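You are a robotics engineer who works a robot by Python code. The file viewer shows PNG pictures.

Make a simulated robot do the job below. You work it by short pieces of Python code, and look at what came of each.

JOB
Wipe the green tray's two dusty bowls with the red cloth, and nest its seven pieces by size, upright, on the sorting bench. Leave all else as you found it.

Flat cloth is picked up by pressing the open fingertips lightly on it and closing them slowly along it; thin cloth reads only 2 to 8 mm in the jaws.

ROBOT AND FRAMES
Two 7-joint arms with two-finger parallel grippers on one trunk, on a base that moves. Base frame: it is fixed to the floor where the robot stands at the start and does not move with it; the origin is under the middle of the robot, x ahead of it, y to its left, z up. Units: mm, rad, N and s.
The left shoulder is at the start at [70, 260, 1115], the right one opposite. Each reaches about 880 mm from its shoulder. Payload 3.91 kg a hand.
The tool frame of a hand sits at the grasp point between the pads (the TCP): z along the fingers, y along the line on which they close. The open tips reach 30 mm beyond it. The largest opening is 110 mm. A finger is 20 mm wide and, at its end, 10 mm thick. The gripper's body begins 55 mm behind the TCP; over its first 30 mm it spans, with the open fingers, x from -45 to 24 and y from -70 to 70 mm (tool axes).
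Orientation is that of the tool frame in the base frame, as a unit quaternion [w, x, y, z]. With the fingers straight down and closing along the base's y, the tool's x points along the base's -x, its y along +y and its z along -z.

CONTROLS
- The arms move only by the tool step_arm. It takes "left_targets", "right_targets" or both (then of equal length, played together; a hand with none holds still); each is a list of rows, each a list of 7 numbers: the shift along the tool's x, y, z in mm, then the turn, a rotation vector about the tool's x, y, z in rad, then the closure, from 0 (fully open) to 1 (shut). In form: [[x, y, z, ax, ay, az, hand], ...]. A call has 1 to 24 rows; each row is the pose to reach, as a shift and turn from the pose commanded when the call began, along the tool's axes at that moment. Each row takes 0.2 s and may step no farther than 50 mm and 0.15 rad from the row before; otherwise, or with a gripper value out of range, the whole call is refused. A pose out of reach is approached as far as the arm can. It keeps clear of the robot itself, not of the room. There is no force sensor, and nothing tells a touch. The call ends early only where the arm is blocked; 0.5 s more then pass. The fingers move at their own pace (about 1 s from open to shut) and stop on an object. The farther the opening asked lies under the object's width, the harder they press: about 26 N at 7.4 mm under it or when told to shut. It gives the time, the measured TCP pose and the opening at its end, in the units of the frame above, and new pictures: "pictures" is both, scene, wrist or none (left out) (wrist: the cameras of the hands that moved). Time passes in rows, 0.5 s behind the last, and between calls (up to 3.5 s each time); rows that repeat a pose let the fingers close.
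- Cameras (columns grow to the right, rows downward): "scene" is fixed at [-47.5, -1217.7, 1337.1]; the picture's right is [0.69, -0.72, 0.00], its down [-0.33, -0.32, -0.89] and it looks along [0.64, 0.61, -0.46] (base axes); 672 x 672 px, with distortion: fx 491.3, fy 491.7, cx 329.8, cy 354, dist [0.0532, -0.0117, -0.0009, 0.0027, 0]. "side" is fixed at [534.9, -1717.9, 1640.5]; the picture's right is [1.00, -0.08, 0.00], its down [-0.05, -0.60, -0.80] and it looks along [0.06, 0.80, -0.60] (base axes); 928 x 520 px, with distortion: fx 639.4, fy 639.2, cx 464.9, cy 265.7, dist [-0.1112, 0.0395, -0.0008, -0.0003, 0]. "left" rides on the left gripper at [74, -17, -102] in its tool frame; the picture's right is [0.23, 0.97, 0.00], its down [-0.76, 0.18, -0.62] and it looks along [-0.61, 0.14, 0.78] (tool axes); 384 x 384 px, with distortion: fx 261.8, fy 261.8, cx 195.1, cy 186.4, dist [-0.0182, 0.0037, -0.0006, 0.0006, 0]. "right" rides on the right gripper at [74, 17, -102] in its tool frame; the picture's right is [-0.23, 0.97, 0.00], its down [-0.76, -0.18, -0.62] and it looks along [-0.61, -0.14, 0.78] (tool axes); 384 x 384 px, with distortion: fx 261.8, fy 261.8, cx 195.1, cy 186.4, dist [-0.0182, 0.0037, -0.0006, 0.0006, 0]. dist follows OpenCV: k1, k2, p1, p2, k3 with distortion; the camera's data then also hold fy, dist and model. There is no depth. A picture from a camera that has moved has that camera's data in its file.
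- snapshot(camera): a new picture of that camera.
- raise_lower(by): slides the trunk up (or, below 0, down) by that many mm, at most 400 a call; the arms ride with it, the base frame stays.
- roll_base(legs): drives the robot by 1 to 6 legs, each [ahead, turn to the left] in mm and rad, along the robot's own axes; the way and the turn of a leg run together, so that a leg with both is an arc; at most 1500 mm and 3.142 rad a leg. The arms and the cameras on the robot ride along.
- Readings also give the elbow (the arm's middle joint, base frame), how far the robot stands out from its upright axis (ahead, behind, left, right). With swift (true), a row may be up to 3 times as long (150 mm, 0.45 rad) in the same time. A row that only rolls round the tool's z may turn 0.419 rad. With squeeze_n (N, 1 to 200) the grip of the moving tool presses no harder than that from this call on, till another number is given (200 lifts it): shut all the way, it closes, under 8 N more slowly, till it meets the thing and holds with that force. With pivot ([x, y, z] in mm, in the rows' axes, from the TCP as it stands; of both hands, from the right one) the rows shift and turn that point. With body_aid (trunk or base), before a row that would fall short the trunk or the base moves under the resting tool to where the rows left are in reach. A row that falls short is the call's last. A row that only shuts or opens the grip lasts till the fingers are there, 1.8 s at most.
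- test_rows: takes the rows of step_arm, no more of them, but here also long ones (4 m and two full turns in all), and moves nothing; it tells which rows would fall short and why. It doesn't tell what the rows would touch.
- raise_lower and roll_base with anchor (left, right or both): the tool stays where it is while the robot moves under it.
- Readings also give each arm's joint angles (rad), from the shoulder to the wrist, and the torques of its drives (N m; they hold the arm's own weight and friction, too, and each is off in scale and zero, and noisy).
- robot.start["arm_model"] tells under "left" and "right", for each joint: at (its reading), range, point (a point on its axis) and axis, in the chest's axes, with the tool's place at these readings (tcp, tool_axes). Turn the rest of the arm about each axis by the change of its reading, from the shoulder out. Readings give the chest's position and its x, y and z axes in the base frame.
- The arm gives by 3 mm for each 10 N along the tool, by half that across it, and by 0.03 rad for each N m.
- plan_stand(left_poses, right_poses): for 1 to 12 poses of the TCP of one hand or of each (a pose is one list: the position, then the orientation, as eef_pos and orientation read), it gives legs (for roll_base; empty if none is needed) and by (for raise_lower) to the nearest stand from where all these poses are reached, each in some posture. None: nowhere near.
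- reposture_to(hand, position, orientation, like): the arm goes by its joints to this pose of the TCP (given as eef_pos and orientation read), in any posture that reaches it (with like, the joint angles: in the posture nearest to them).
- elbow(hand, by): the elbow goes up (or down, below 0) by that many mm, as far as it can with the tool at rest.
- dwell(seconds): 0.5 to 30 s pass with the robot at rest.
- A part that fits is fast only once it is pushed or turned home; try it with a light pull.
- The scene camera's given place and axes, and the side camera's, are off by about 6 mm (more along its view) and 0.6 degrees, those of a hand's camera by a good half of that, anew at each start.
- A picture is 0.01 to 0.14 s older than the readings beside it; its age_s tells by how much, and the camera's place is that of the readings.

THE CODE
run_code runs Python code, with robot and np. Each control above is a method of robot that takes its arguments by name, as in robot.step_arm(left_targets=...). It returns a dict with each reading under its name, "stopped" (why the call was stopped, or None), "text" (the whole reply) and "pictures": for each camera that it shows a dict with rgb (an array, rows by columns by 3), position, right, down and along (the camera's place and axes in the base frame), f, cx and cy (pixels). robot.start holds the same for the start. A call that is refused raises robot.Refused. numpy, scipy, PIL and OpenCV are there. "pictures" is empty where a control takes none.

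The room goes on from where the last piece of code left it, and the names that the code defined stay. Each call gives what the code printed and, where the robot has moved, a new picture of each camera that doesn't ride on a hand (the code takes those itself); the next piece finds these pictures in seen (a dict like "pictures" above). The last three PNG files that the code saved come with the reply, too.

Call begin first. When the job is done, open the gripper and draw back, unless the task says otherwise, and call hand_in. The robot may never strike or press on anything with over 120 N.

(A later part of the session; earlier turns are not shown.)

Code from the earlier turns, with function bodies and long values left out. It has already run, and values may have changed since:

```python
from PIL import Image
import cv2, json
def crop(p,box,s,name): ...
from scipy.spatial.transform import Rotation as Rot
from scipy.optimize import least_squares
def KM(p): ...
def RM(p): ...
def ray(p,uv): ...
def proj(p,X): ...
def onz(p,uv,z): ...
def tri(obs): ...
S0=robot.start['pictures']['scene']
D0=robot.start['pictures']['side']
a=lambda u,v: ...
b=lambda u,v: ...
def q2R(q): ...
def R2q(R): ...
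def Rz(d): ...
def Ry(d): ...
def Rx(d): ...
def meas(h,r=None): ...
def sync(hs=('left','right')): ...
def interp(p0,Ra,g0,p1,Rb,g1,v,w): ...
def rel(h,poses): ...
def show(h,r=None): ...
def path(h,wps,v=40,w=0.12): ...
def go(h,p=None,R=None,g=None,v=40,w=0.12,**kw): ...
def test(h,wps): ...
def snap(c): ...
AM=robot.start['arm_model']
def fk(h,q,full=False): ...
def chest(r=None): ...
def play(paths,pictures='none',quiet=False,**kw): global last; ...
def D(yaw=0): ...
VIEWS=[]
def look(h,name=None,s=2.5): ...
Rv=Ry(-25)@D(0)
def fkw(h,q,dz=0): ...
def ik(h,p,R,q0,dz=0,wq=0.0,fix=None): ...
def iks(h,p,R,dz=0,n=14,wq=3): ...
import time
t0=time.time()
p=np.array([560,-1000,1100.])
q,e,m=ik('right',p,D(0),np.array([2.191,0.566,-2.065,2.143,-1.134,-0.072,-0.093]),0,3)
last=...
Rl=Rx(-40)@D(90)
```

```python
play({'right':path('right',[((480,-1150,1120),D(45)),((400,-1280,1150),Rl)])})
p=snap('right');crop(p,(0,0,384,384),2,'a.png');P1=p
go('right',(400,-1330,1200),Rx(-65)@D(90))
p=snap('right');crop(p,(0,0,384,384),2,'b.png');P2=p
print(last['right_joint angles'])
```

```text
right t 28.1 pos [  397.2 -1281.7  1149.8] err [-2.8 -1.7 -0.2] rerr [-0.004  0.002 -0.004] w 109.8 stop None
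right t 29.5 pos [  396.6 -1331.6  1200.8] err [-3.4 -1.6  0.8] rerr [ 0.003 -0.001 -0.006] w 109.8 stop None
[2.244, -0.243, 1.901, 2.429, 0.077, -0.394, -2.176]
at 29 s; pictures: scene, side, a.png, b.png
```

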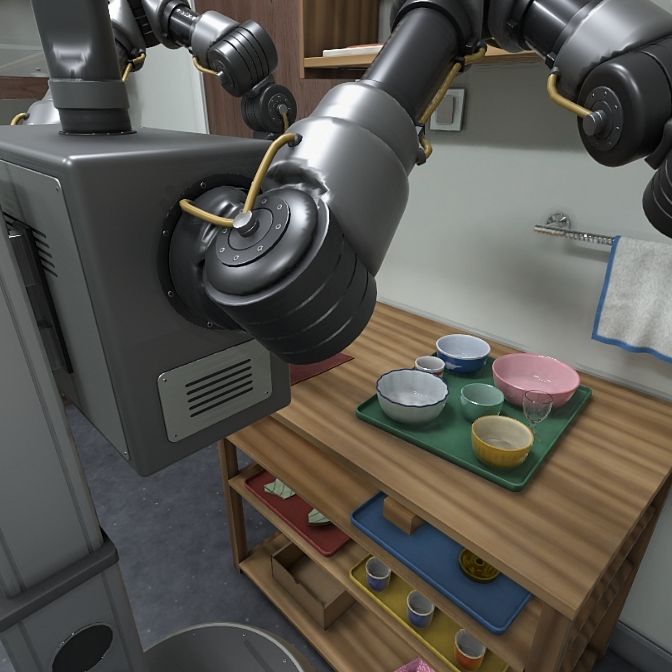

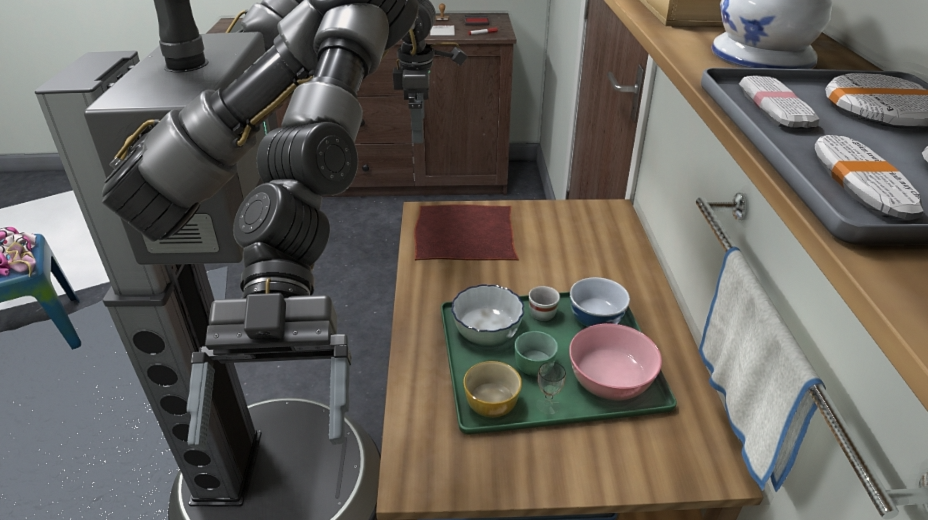

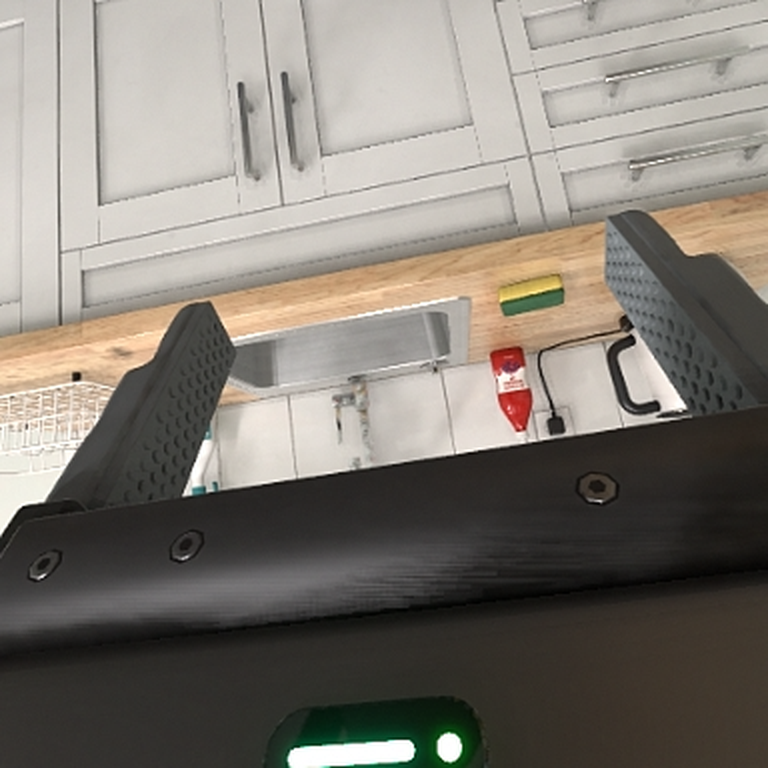

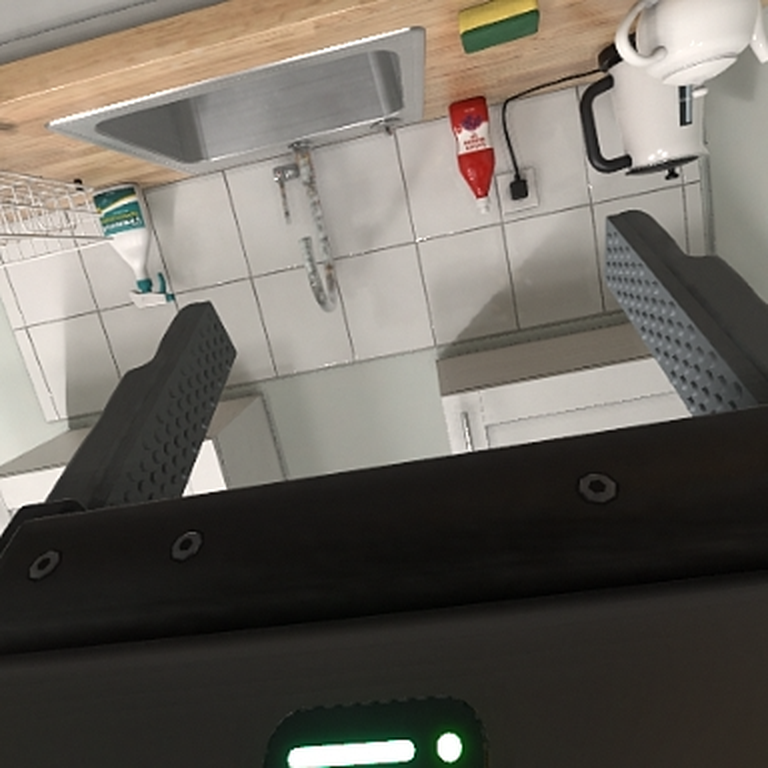

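```python
print('counter edge',onz(P1,(190,134),900),'sponge',tri([(P1,(266,147)),(P2,(249,13))]),'tap',tri([(P1,(178,190)),(P2,(150,73))]))
qa=np.array(last['right_joint angles']);qb=np.array([2.191,0.566,-2.065,2.143,-1.134,0.3,-0.093])
rg=np.array(AM['right']['range'])
Wa=fkw('right',qa)[2][4];Wb=fkw('right',qb)[2][4];print(Wa,Wb)
QS=[];q=qa.copy()
for s in np.linspace(0,1,9)[1:]:
    qq=qa+(qb-qa)*s
    W=Wa+(Wb-Wa)*s+np.sin(np.pi*s)*np.array([0,-250,0])
    def f(x):
        z=qq.copy();z[[0,1,3]]=x;return fkw('right',z)[2][4]-W
    so=least_squares(f,q[[0,1,3]],bounds=(rg[[0,1,3],0]+.1,rg[[0,1,3],1]-.05))
    q=qq.copy();q[[0,1,3]]=so.x
    p,R,pts=fkw('right',q);QS.append(q.copy());print(q,'res',np.linalg.norm(so.fun).round(),'tcp',p.round(),'elb',pts[3].round())
```

```text
counter edge [  324.535 -1799.775   900.   ] sponge (array([  632.518, -2649.513,   706.314]), [1.2, 1.2]) tap (array([   85.101, -2657.506,   859.414]), [3.7, 3.7])
[  418.057 -1101.211  1328.129] [ 530.03  -939.683 1326.067]
[ 1.833 -0.084  1.405  2.202 -0.074 -0.307 -1.916] res 0.0 tcp [  322. -1415.  1362.] elb [ 542. -970. 1320.]
[ 1.4    0.236  0.909  1.976 -0.226 -0.221 -1.655] res 0.0 tcp [  375. -1378.  1542.] elb [  532. -1083.  1174.]
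[ 1.065  0.681  0.414  1.817 -0.377 -0.134 -1.395] res 0.0 tcp [  559. -1261.  1575.] elb [  430. -1214.  1102.]
[ 0.989  1.047 -0.082  1.776 -0.528 -0.047 -1.135] res 0.0 tcp [  692. -1171.  1446.] elb [  339. -1288.  1137.]
[ 1.202  1.182 -0.578  1.86  -0.68   0.04  -0.874] res 0.0 tcp [  713. -1086.  1322.] elb [  319. -1305.  1183.]
[ 1.538  1.144 -1.073  2.013 -0.831  0.126 -0.614] res 0.0 tcp [ 674. -981. 1221.] elb [  343. -1295.  1225.]
[ 1.88   0.949 -1.569  2.14  -0.983  0.213 -0.353] res 0.0 tcp [ 607. -909. 1123.] elb [  397. -1254.  1291.]
[ 2.191  0.566 -2.065  2.143 -1.134  0.3   -0.093] res 0.0 tcp [ 570. -933. 1064.] elb [  448. -1147.  1398.]
at 29 s; pictures: none, as the robot has not moved
```

```python
QS=[];q=qa.copy()
for s in np.linspace(0,1,9)[1:]:
    qq=qa+(qb-qa)*s
    W=Wa+(Wb-Wa)*s+np.sin(np.pi*s)*np.array([-150,-320,-50])
    def f(x):
        z=qq.copy();z[[0,1,3]]=x;return fkw('right',z)[2][4]-W
    so=least_squares(f,q[[0,1,3]],bounds=(rg[[0,1,3],0]+.1,rg[[0,1,3],1]-.05))
    q=qq.copy();q[[0,1,3]]=so.x
    p,R,pts=fkw('right',q);QS.append(q.copy());print(q,'res',np.linalg.norm(so.fun).round(),'tcp',p.round(),'elb',pts[3].round())
assert max(fkw('right',q)[0][0] for q in QS)<620
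for q in QS:
    p,R,_=fkw('right',q)
    last=robot.reposture_to(hand='right',position=[float(x) for x in p],orientation=R2q(R),like=[float(x) for x in q]);sync()
    print(last['stopped'],last['right_joint angles'],last['right_eef_pos'])
    if last['stopped'] or np.abs(np.array(last['right_joint angles'])-q).max()>0.5: break
```

```text
[ 1.826  0.083  1.405  2.31  -0.074 -0.307 -1.916] res 0.0 tcp [  206. -1407.  1325.] elb [  535. -1033.  1316.]
[ 1.079  0.618  0.909  2.104 -0.226 -0.221 -1.655] res 0.0 tcp [  281. -1356.  1543.] elb [  434. -1206.  1094.]
[ 0.382  1.279  0.414  1.814 -0.377 -0.134 -1.395] res 67.0 tcp [  623. -1313.  1423.] elb [  223. -1322.  1136.]
[ 0.355  1.628 -0.082  1.703 -0.528 -0.047 -1.135] res 88.0 tcp [  665. -1344.  1240.] elb [  182. -1332.  1244.]
[ 0.331  2.    -0.578  2.045 -0.68   0.04  -0.874] res 12.0 tcp [  503. -1307.  1058.] elb [  139. -1303.  1358.]
[ 1.417  1.512 -1.073  2.263 -0.831  0.126 -0.614] res 0.0 tcp [  577. -1070.  1149.] elb [  211. -1332.  1223.]
[ 1.876  1.107 -1.569  2.349 -0.983  0.213 -0.353] res 0.0 tcp [ 541. -935. 1102.] elb [  349. -1287.  1275.]
[ 2.191  0.566 -2.065  2.143 -1.134  0.3   -0.093] res 0.0 tcp [ 570. -933. 1064.] elb [  448. -1147.  1398.]
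Traceback (most recent call last):
  File "code13", line 11, in <module>
    assert max(fkw('right',q)[0][0] for q in QS)<620
           ^^^^^^^^^^^^^^^^^^^^^^^^^^^^^^^^^^^^^^^^^
AssertionError
at 29 s; pictures: none, as the robot has not moved
```

```python
n1=np.cross(ray(S0,(310,66)),ray(S0,(660,42)));n2=np.cross(ray(D0,(612,10)),ray(D0,(900,370)))
for y in(-500,-900,-1400):
    xz=np.linalg.solve([[n1[0],n1[2]],[n2[0],n2[2]]],[n1@S0['position']-n1[1]*y,n2@D0['position']-n2[1]*y]);print(y,xz)
assert xz[0]>770
for q in QS:
    p,R,_=fkw('right',q)
    last=robot.reposture_to(hand='right',position=[float(x) for x in p],orientation=R2q(R),like=[float(x) for x in q]);sync()
    print(last['stopped'],last['right_joint angles'],last['right_eef_pos'])
    if last['stopped'] or np.abs(np.array(last['right_joint angles'])-q).max()>0.5: break
```

```text
-500 [ 840.478 1390.839]
-900 [ 823.178 1390.305]
-1400 [ 801.552 1389.638]
None [1.834, 0.093, 1.401, 2.32, -0.073, -0.321, -1.918] [205.8, -1407.3, 1325.1]
None [1.799, 0.335, 1.424, 2.084, -1.253, -0.344, -1.817] [281.9, -1355.1, 1541.9]
at 33 s; pictures: scene, side
```

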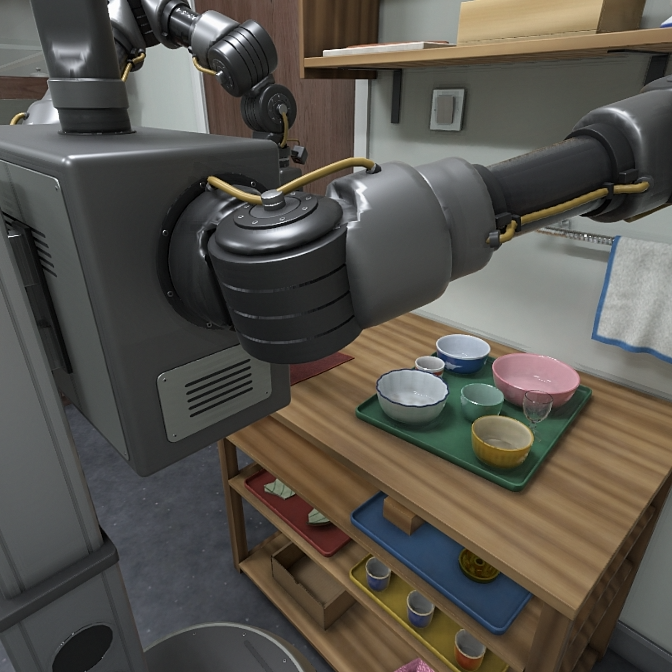

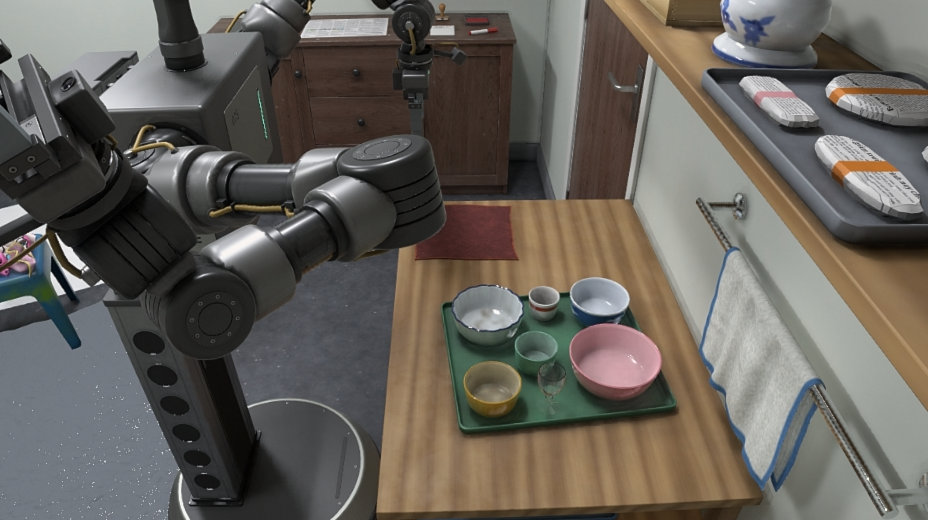

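```python
for q in QS[2:]:
    p,R,_=fkw('right',q)
    try:
        last=robot.reposture_to(hand='right',position=[float(x) for x in p],orientation=R2q(R),like=[float(x) for x in q]);sync()
    except robot.Refused as ex: print('refused',ex);break
    print(last['stopped'],last['right_joint angles'],last['right_eef_pos'],last['right_elbow'])
    if last['stopped'] or np.abs(np.array(last['right_joint angles'])-q).max()>1.0: break
```

```text
refused it found no way there; nothing moved
at 33 s; pictures: scene, side
```

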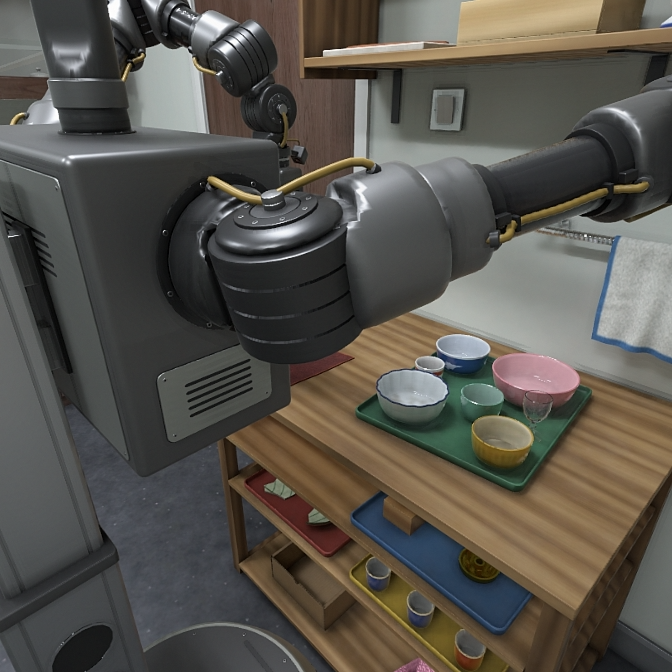

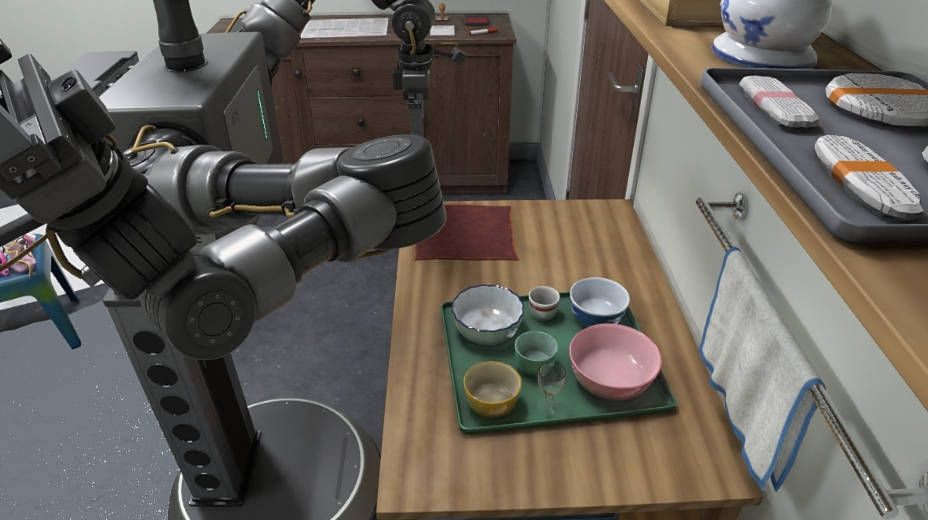

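```python
print(last['right_elbow'])
last=robot.elbow(hand='right',by=-250);sync()
print(last['text'])
for q in QS[2:]:
    p,R,_=fkw('right',q)
    try:
        last=robot.reposture_to(hand='right',position=[float(x) for x in p],orientation=R2q(R),like=[float(x) for x in q]);sync()
    except robot.Refused as ex: print('refused',ex);break
    print(last['stopped'],last['right_joint angles'],last['right_eef_pos'],last['right_elbow'])
    if last['stopped'] or np.abs(np.array(last['right_joint angles'])-q).max()>1.0: break
```

```text
[511.0, -1125.0, 1300.2]
time: 35.3
left_eef_pos: [541.8, -515.6, 1121.0]
left_orientation: [0.004, 1.0, -0.024, -0.001]
left_gripper_width: 109.8
left_joint angles: [2.407, 0.49, -2.082, 2.244, -1.051, 0.522, 0.133]
left_joint torques: [14.14, -2.22, 3.28, -4.12, 0.01, 0.31, 0.1]
left_elbow: [455.4, -293.6, 1460.5]
right_eef_pos: [281.7, -1355.7, 1543.1]
right_orientation: [-0.248, -0.131, -0.13, 0.951]
right_gripper_width: 109.8
right_joint angles: [0.834, 0.794, 0.787, 2.114, 0.131, -0.237, -1.576]
right_joint torques: [11.74, 9.72, -2.55, 1.17, -0.82, -0.15, 0.09]
right_elbow: [366.6, -1247.9, 1065.0]
trunk travel left (down, up): [-725.0, 215.0]
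robot x, y, heading: [123.7, -691.9, -0.045]
stands out: [510.0, 284.0, 490.0, 723.0]
chest position: [123.9, -691.0, 1215.3]
chest axes: [[0.9989, -0.0476, -0.0004], [0.0476, 0.9989, -0.0001], [0.0004, 0.0001, 1.0]]
None [0.435, 1.871, -0.449, 1.826, 0.49, -0.155, -1.011] [624.2, -1312.4, 1422.6] [148.9, -1320.2, 1316.9]
None [0.316, 1.754, -0.213, 1.733, -0.342, -0.024, -1.037] [666.7, -1344.1, 1240.4] [172.0, -1326.8, 1285.4]
None [0.368, 2.009, -0.616, 2.065, -0.672, 0.031, -0.88] [501.7, -1307.8, 1058.8] [138.4, -1304.3, 1358.6]
None [1.098, 1.508, -0.742, 2.271, -0.855, 0.12, -0.621] [579.0, -1072.7, 1149.9] [211.7, -1334.3, 1220.4]
None [1.857, 1.11, -1.546, 2.365, -0.991, 0.201, -0.342] [543.3, -935.8, 1105.3] [351.7, -1288.1, 1279.9]
None [2.171, 0.578, -2.021, 2.154, -1.171, 0.297, -0.084] [572.1, -932.6, 1071.3] [454.1, -1151.3, 1399.5]
at 48 s; pictures: scene, side
```

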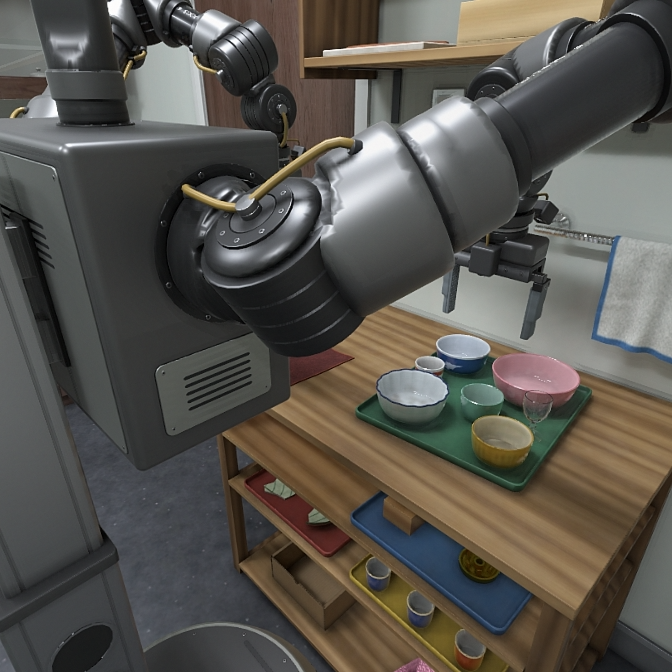

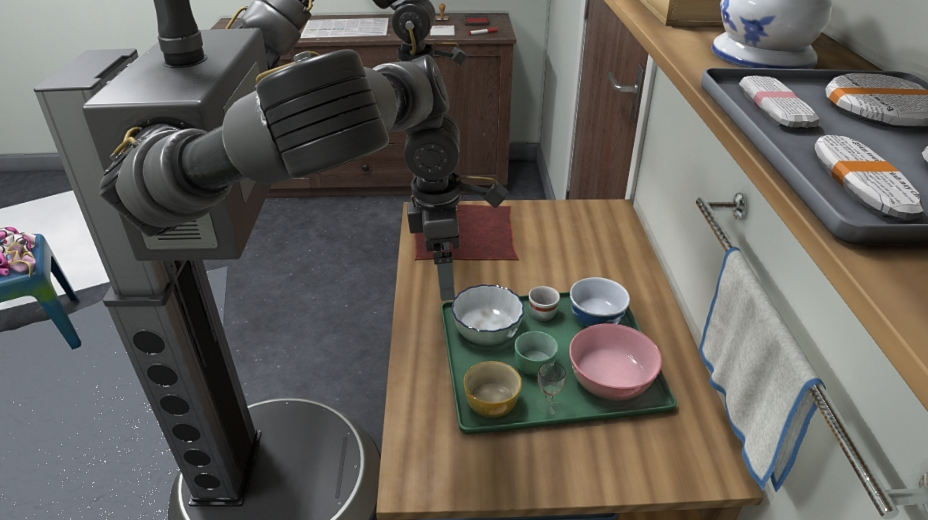

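```python
def ok(h,wps):
    r=robot.test_rows(**{h+'_targets':rel(h,path(h,wps,1e5,10))})
    g='every row is in reach' in r['text']
    if not g: print(r['text'])
    return g
def gs(h,wps,v=40,w=0.12,**kw):
    assert ok(h,wps)
    return play({h:path(h,wps,v,w)},**kw)
gs('right',[((640,-950,980),Rv)]);look('right','a.png')
gs('right',[((660,-790,980),Rv)]);look('right','b.png')
gs('right',[((840,-850,980),Rv)]);look('right','c.png')
print(last['right_joint angles'],last['chest position'])
```

```text
right t 49.3 pos [ 640.9 -952.5  981. ] err [ 0.9 -2.5  1. ] rerr [ 0.001  0.003 -0.004] w 109.8 stop None
right t 50.8 pos [ 659.1 -790.8  980.9] err [-0.9 -0.8  0.9] rerr [-0.002 -0.001 -0.002] w 109.8 stop None
right t 52.3 pos [ 839.8 -850.6  978.8] err [-0.2 -0.6 -1.2] rerr [-0.002  0.001 -0.   ] w 109.8 stop None
[1.794, 0.126, -2.122, 1.148, -0.944, 0.038, -0.52] [127.1, -691.2, 1221.3]
at 52 s; pictures: scene, side, a.png, b.png, c.png
```

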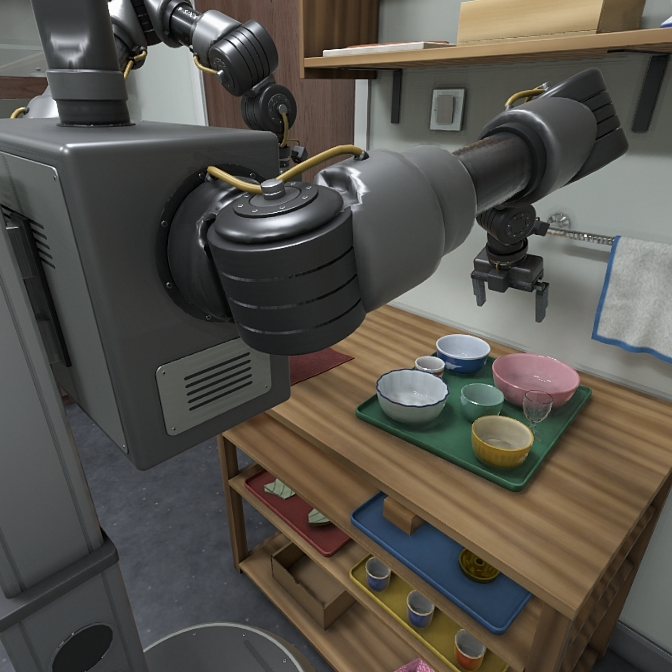

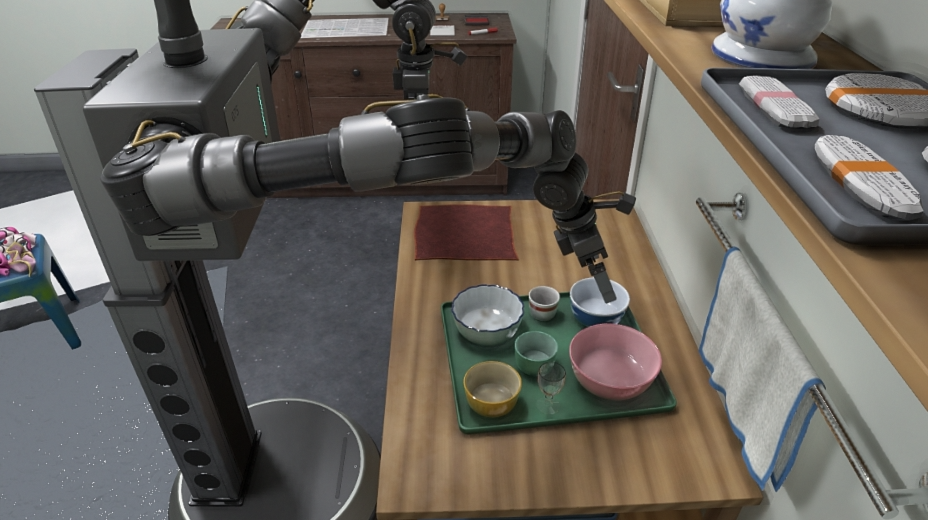

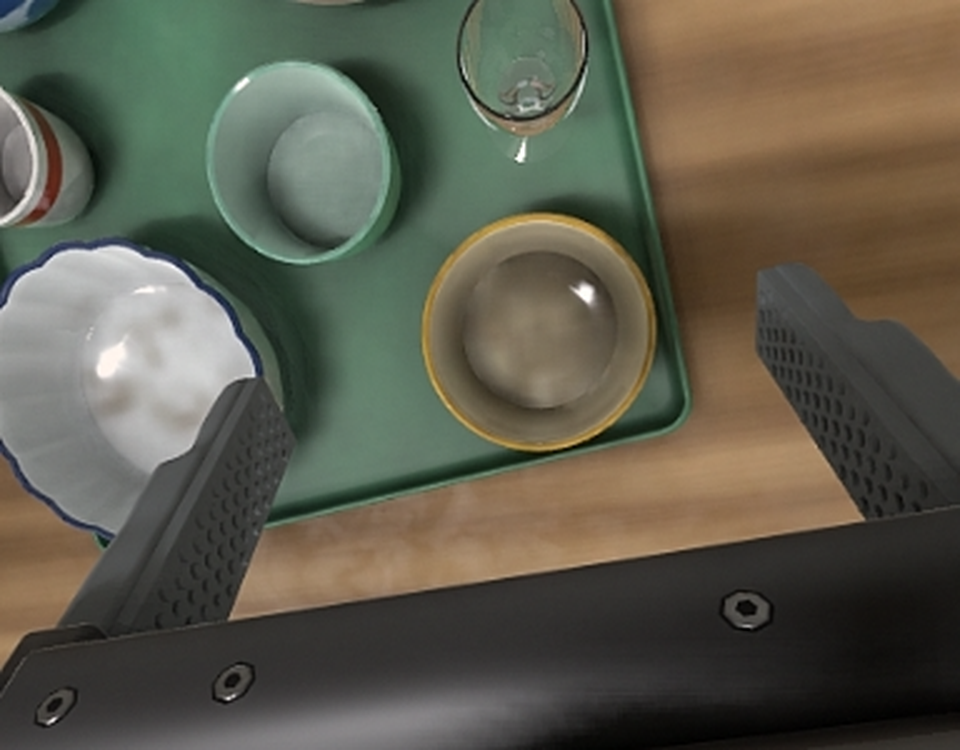

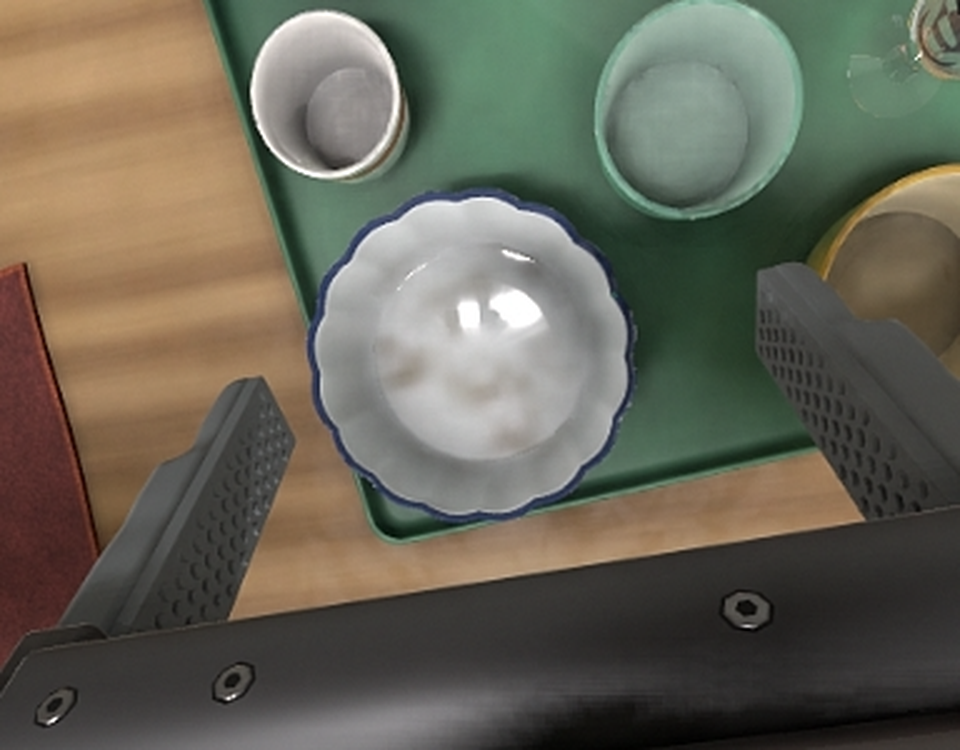

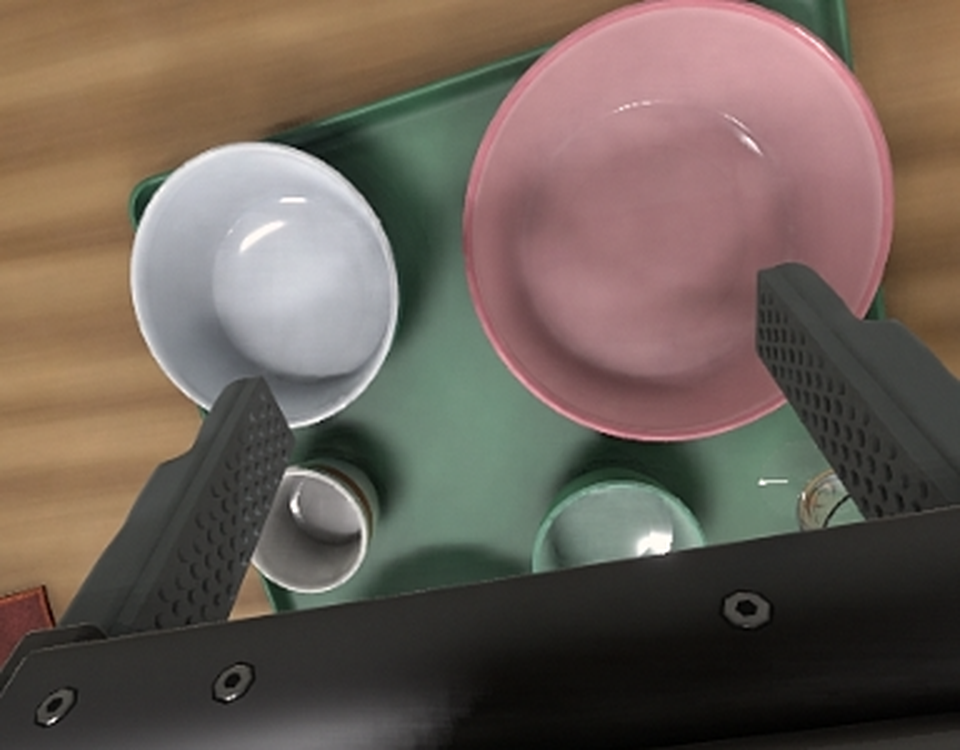

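```python
def camat(h,target,dist,yaw,tilt,uv=(195,120)):
    # tool pose so that the target appears at pixel uv, at distance dist
    R=Rz(yaw)@Ry(-tilt)@D(0)
    s=1 if h=='right' else -1
    cp=np.array([74,17*s,-102.]);rt=np.array([-.2277*s,.9737,0]);dn=np.array([-.7606,-.1798*s,-.6239]);al=np.array([-.608,-.1398*s,.7815])
    d=al+rt*(uv[0]-195)/261.8+dn*(uv[1]-186)/261.8;d/=np.linalg.norm(d)
    return np.array(target,float)-R@(cp+d*dist),R
def sheet(ps,name,s=1.5,box=(0,0,384,288),nc=3):
    ims=[Image.fromarray(p['rgb'] if isinstance(p,dict) else p).crop(box) for p in ps]
    w,hh=int(ims[0].width*s),int(ims[0].height*s)
    out=Image.new('RGB',(w*min(nc,len(ims)),hh*((len(ims)+nc-1)//nc)))
    for i,im in enumerate(ims): out.paste(im.resize((w,hh),Image.LANCZOS),((i%nc)*w,(i//nc)*hh))
    out.save(name)
n0=len(VIEWS)
for tg,dist,yaw,tilt in [((780,-850,830),340,0,22),((740,-870,830),300,-70,5),((740,-960,830),240,-70,15),((760,-800,830),300,60,10),((700,-900,830),300,60,0),((680,-900,830),300,0,0)]:
    p,R=camat('right',tg,dist,yaw,tilt);print(p)
    if ok('right',[(p,R)]): go('right',p,R);look('right')
sheet(VIEWS[n0:],'a.png')
```

```text
[ 760.896 -864.147 1046.088]
right t 53.6 pos [ 762.3 -864.4 1044.4] err [ 1.404 -0.253 -1.688] rerr [ 0.    -0.003 -0.   ] w 109.8 stop None
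[ 741.094 -903.654 1004.55 ]
right t 56.2 pos [ 741.8 -905.5 1003.9] err [ 0.706 -1.846 -0.65 ] rerr [ 0.    -0.003 -0.002] w 109.8 stop None
[ 732.56  -954.137  948.428]
right t 57.1 pos [ 731.4 -954.9  948.3] err [-1.16  -0.763 -0.128] rerr [ 0.001  0.002 -0.001] w 109.8 stop None
[ 777.41  -790.81  1006.675]
right t 61.4 pos [ 777.  -791.8 1007.1] err [-0.41  -0.99   0.425] rerr [ 0.001 -0.    -0.   ] w 109.8 stop None
[ 732.623 -864.46  1001.097]
right t 62.5 pos [ 731.3 -866.  1003.3] err [-1.323 -1.54   2.203] rerr [-0.002 -0.001  0.003] w 109.8 stop None
[ 727.09  -910.482 1001.097]
right t 64.9 pos [ 727.4 -912.1 1002. ] err [ 0.31  -1.618  0.903] rerr [0.    0.004 0.002] w 109.8 stop None
at 65 s; pictures: scene, side, a.png
```

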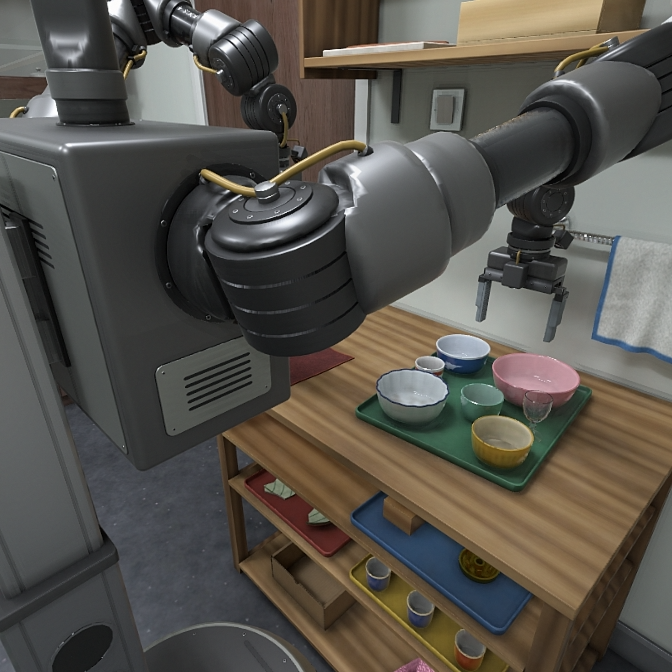

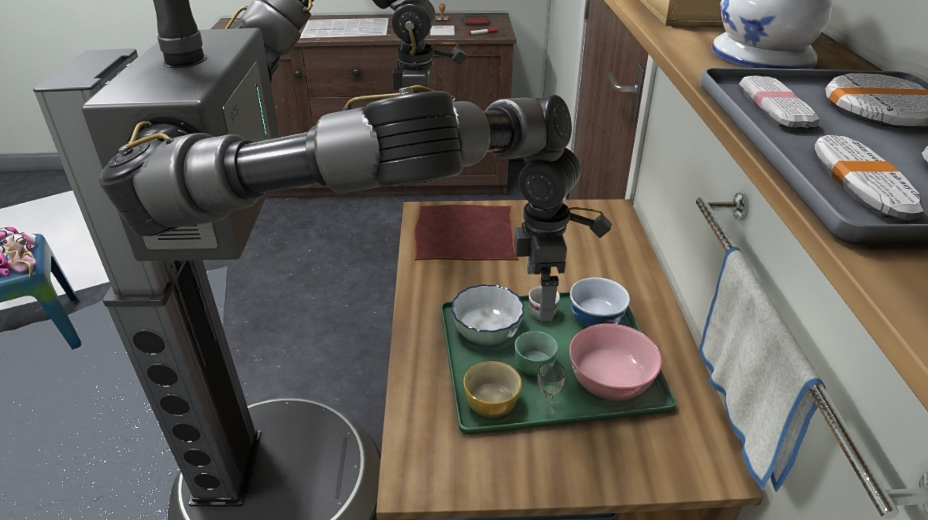

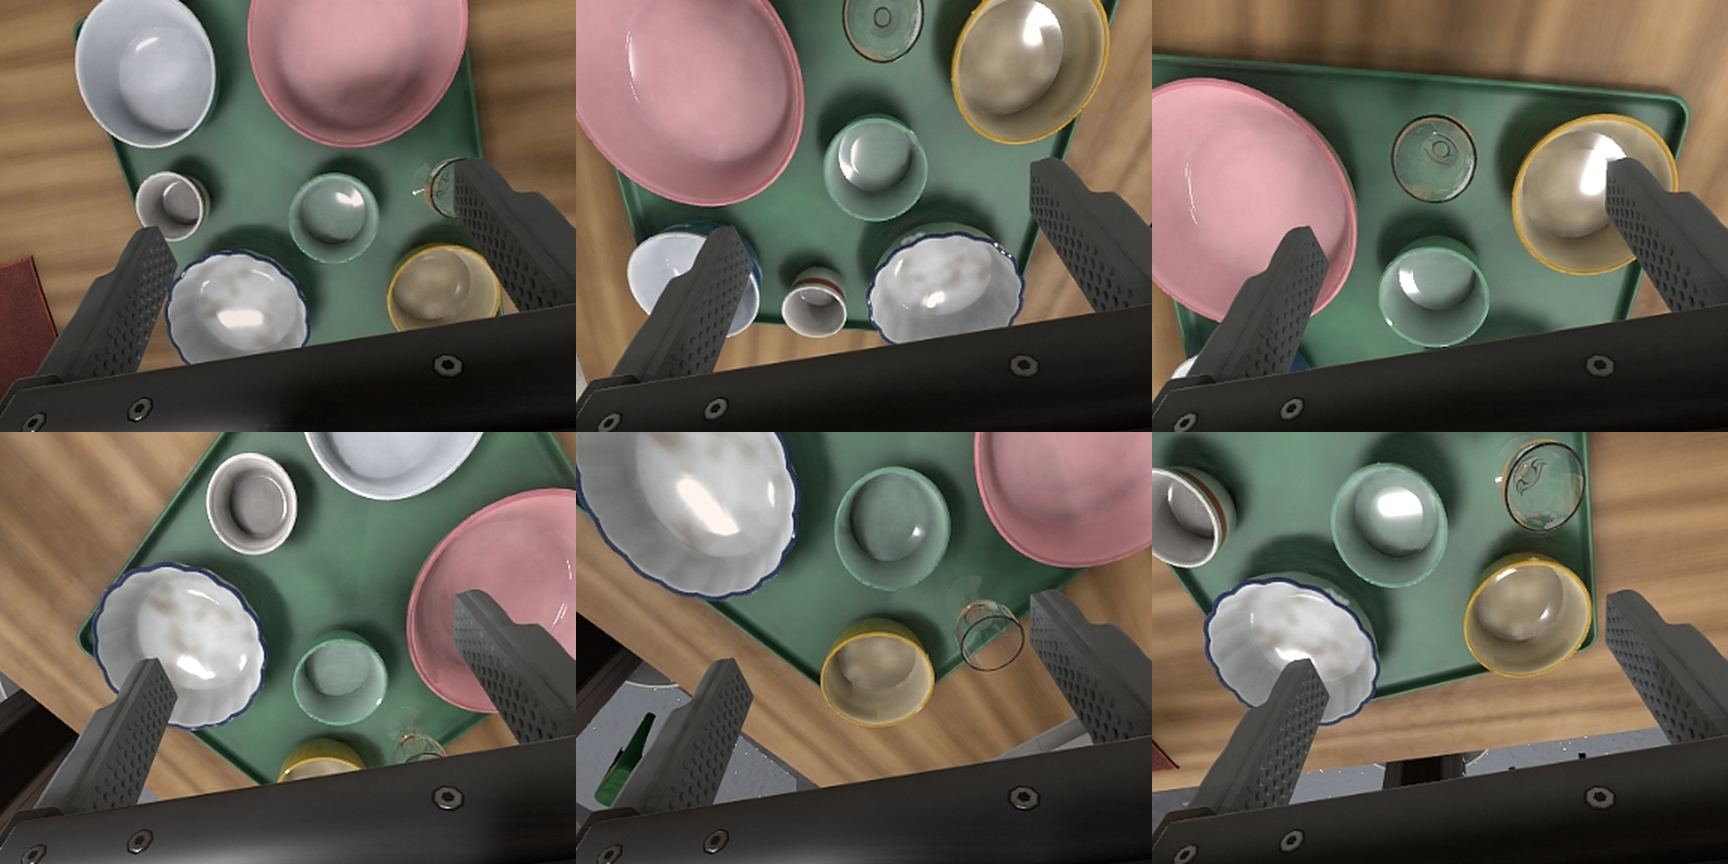

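```python
print('bottle',onz(VIEWS[7],(20,243),0),onz(VIEWS[7],(48,190),0),onz(VIEWS[7],(48,190),250), [onz(VIEWS[8],uv,250) for uv in[(287,215),(243,222)]])
from scipy.ndimage import map_coordinates,gaussian_filter
def gmask(h):
    m=np.ones((384,384),np.uint8)
    polys=[[(0,262),(384,196),(384,384),(0,384)],[(0,262),(22,246),(60,182),(90,148),(108,147),(122,175),(94,255)],[(299,104),(325,102),(346,124),(366,126),(384,148),(384,206),(342,212),(299,142)]]
    for P in polys: cv2.fillPoly(m,[np.array(P,np.int32)],0)
    if h=='left': m=np.roll(m[:,::-1],6,1).copy()
    m[:3]=0;m[:,:3]=0;m[:,-3:]=0
    return m
MASK={h:gmask(h) for h in('left','right')}
CAL={'left':np.zeros(6),'right':np.zeros(6)}
def cal(p,c=None,dp=None):
    if 'hand' not in p: return p
    c=CAL[p['hand']] if c is None else c
    Rm=RM(p);Rn=Rm@Rot.from_rotvec(c[3:]).as_matrix();pos=p['position']+Rm@c[:3]
    if dp is not None: Rn=Rot.from_rotvec(dp[3:]).as_matrix()@Rn;pos=pos+dp[:3]
    return dict(p,position=pos,right=Rn[:,0],down=Rn[:,1],along=Rn[:,2])
def circ(c,t): return np.c_[c[0]+c[3]*np.cos(t),c[1]+c[3]*np.sin(t),np.full(len(t),c[2])]
def overlay(p,cs,s=3,col=(255,0,255),box=(0,0,384,288),raw=False):
    im=cv2.resize(p['rgb'],None,fx=s,fy=s,interpolation=cv2.INTER_CUBIC);pc=p if raw else cal(p)
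    for c in cs:
        X=circ(c,np.linspace(0,2*np.pi,60))
        if ((X-pc['position'])@pc['along']).min()<30: continue
        for u in proj(pc,X):
            if np.abs(u).max()<2000: cv2.circle(im,(int(round((u[0]+.5)*s-.5)),int(round((u[1]+.5)*s-.5))),1,col,-1)
    return im[box[1]*s:box[3]*s,box[0]*s:box[2]*s]
# hand-read extents of rims (3x/2.5x crops) as first guess
V=VIEWS
obs={'green':[(0,(301/2.5,163/2.5)),(1,(699/2.5,108/2.5)),(3,(333/1.5,218/1.5)),(4,(299/1.5,168/1.5)),(5,(282/1.5,296/1.5)),(6,(340/1.5,249/1.5)),(7,(316/1.5,96/1.5)),(8,(237/1.5,93/1.5))],
'yellow':[(0,(539/2.5,331/2.5)),(5,(443/1.5,194/1.5)),(7,(301/1.5,247/1.5)),(8,(376/1.5,185/1.5))],
'white':[(1,(472/2.5,354/2.5)),(6,(179/1.5,216/1.5)),(8,(140/1.5,218/1.5))],
'cup':[(1,(326/2.5,95/2.5)),(3,(170/1.5,205/1.5)),(4,(238/1.5,310/1.5)),(6,(251/1.5,72/1.5))],
'glass':[(5,(281/1.5,158/1.5)),(7,(417/1.5,209/1.5)),(8,(394/1.5,56/1.5))],
'blue':[(2,(265/2.5,285/2.5)),(3,(145/1.5,68/1.5)),(4,(118/1.5,285/1.5))]}
for k,o in obs.items(): print(k,*tri([(V[i],uv) for i,uv in o]))
```

```text
bottle [ -991.209 -1014.168     0.   ] [-428.008 -920.862    0.   ] [-154.337 -895.481  250.   ] [array([ -121.758, -1145.644,   250.   ]), array([-121.793, -943.602,  250.   ])]
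green [ 741.782 -875.246  810.065] [1.5, 4.2, 1.7, 4.0, 6.2, 2.8, 4.7, 2.6]
yellow [ 649.161 -961.818  808.156] [3.0, 7.2, 2.4, 3.4]
white [ 666.097 -764.27   809.759] [4.4, 4.5, 2.3]
cup [ 782.703 -728.809  807.96 ] [2.8, 1.0, 3.7, 3.0]
glass [ 749.235 -975.812  843.756] [4.4, 3.5, 2.4]
blue [ 895.412 -742.827  808.761] [0.6, 2.2, 1.6]
at 65 s; pictures: none, as the robot has not moved
```

```python
OBJ={'pink':[881,-917,812,90],'white':[665,-764,812,72],'blue':[895,-743,811,60],'yellow':[649,-961,811,53],'green':[741,-875,810,42],'cup':[783,-729,808,30],'glass':[749,-976,845,25]}
def edges(p,c,win=6,n=72,dp=None,dark=False):
    pc=cal(p,dp=dp);t=np.linspace(0,2*np.pi,n,endpoint=False)
    X=circ(c,t)
    if ((X-pc['position'])@pc['along']).min()<40: return np.zeros((0,2))
    u=proj(pc,X);u2=proj(pc,circ([c[0],c[1],c[2],c[3]+1],t));tg=np.roll(u,-1,0)-np.roll(u,1,0)
    nr=np.c_[tg[:,1],-tg[:,0]];nr/=np.linalg.norm(nr,axis=1)[:,None];nr*=np.sign(np.sum(nr*(u2-u),1))[:,None]
    im=gaussian_filter(p['rgb'].astype(float),(0.6,0.6,0));s=np.arange(-win,win+.01,.25);out=[]
    M=MASK[p['hand']] if 'hand' in p else np.ones(im.shape[:2])
    for a_,b_ in zip(u,nr):
        P=a_+s[:,None]*b_
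        if P.min()<1 or P[:,0].max()>im.shape[1]-2 or P[:,1].max()>im.shape[0]-2: continue
        if M[P[:,1].astype(int),P[:,0].astype(int)].min()==0: continue
        v=np.stack([map_coordinates(im[...,k],[P[:,1],P[:,0]],order=1) for k in range(3)],1)
        g=np.linalg.norm(np.gradient(v,axis=0),axis=1)*4 if not dark else (np.median(v.sum(1))-v.sum(1))/3
        pk=[i for i in range(1,len(s)-1) if g[i]>=g[i-1] and g[i]>=g[i+1] and g[i]>max(10,0.45*g.max())]
        if pk: out.append(P[pk[-1] if not dark else int(np.argmax(g))])
    return np.array(out).reshape(-1,2)
def cres(pc,c,uv):
    X=onz(pc,uv,c[2]);r=np.hypot(X[:,0]-c[0],X[:,1]-c[1])-c[3]
    return r
def bundle(views,OBJ,wins=(7,4,3,2.5),calib=None):
    names=list(OBJ);DP=np.zeros((len(views),6))
    for win in wins:
        E=[(i,k,edges(p,OBJ[k],win,dp=DP[i],dark=k=='glass')) for i,p in enumerate(views) for k in names]
        E=[e for e in E if len(e[2])>12]
        def f(x):
            cs=dict(zip(names,x[:4*len(names)].reshape(-1,4)));c=x[4*len(names):4*len(names)+6];dp=x[4*len(names)+6:].reshape(-1,6)
            pcs=[cal(p,c if p.get('hand')==calib else None,dp[i]) for i,p in enumerate(views)]
            return np.concatenate([cres(pcs[i],cs[k],uv)*0.5 for i,k,uv in E]+[c/[3,3,3,.006,.006,.006],(dp/[.6,.6,.6,.0015,.0015,.0015]).ravel()])
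        x0=np.r_[np.ravel([OBJ[k] for k in names]),CAL[calib] if calib else np.zeros(6),DP.ravel()]
        so=least_squares(f,x0,loss='soft_l1',f_scale=0.6,x_scale='jac',max_nfev=15)
        x=so.x
        for k,c in zip(names,x[:4*len(names)].reshape(-1,4)): OBJ[k]=c
        if calib: CAL[calib]=x[4*len(names):4*len(names)+6]
        DP=x[4*len(names)+6:].reshape(-1,6)
        print(win,'med',np.median(np.abs(so.fun))*2)
    return DP
DP=bundle(VIEWS,OBJ,calib='right')
for k in OBJ: print(k,OBJ[k])
print(CAL,DP)
sheet([overlay(p,OBJ.values(),2) for p in VIEWS[:6]],'a.png',1,(0,0,768,576),2)
```

```text
7 med 0.33863541968038646
4 med 0.24873771628028862
3 med 0.25607942114830706
2.5 med 0.2554703691514817
pink [ 876.237 -913.944  824.153   82.265]
white [ 660.739 -762.835  821.59    68.765]
blue [ 890.409 -743.357  819.152   59.546]
yellow [ 650.242 -955.98   818.688   49.64 ]
green [ 740.055 -872.043  816.442   39.564]
cup [ 780.27  -728.036  812.434   31.57 ]
glass [ 748.234 -970.838  850.686   21.896]
{'left': array([0., 0., 0., 0., 0., 0.]), 'right': array([-3.428,  0.936,  4.195,  0.001,  0.001, -0.   ])} [[ 0.158  0.351  0.094  0.002 -0.001 -0.   ]
 [-0.254 -0.056  0.121 -0.     0.001  0.001]
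 [ 0.192 -0.253 -0.761 -0.002 -0.    -0.   ]
 [ 0.102 -0.036 -0.31  -0.    -0.     0.   ]
 [-0.538 -0.243  0.617 -0.     0.     0.001]
 [ 0.4    0.031  0.063  0.    -0.001 -0.   ]
 [-0.317 -0.203 -0.025 -0.001  0.    -0.   ]
 [ 0.553  0.08   0.122 -0.    -0.     0.001]
 [-0.314  0.645 -0.113  0.001  0.    -0.001]]
at 65 s; pictures: a.png
```

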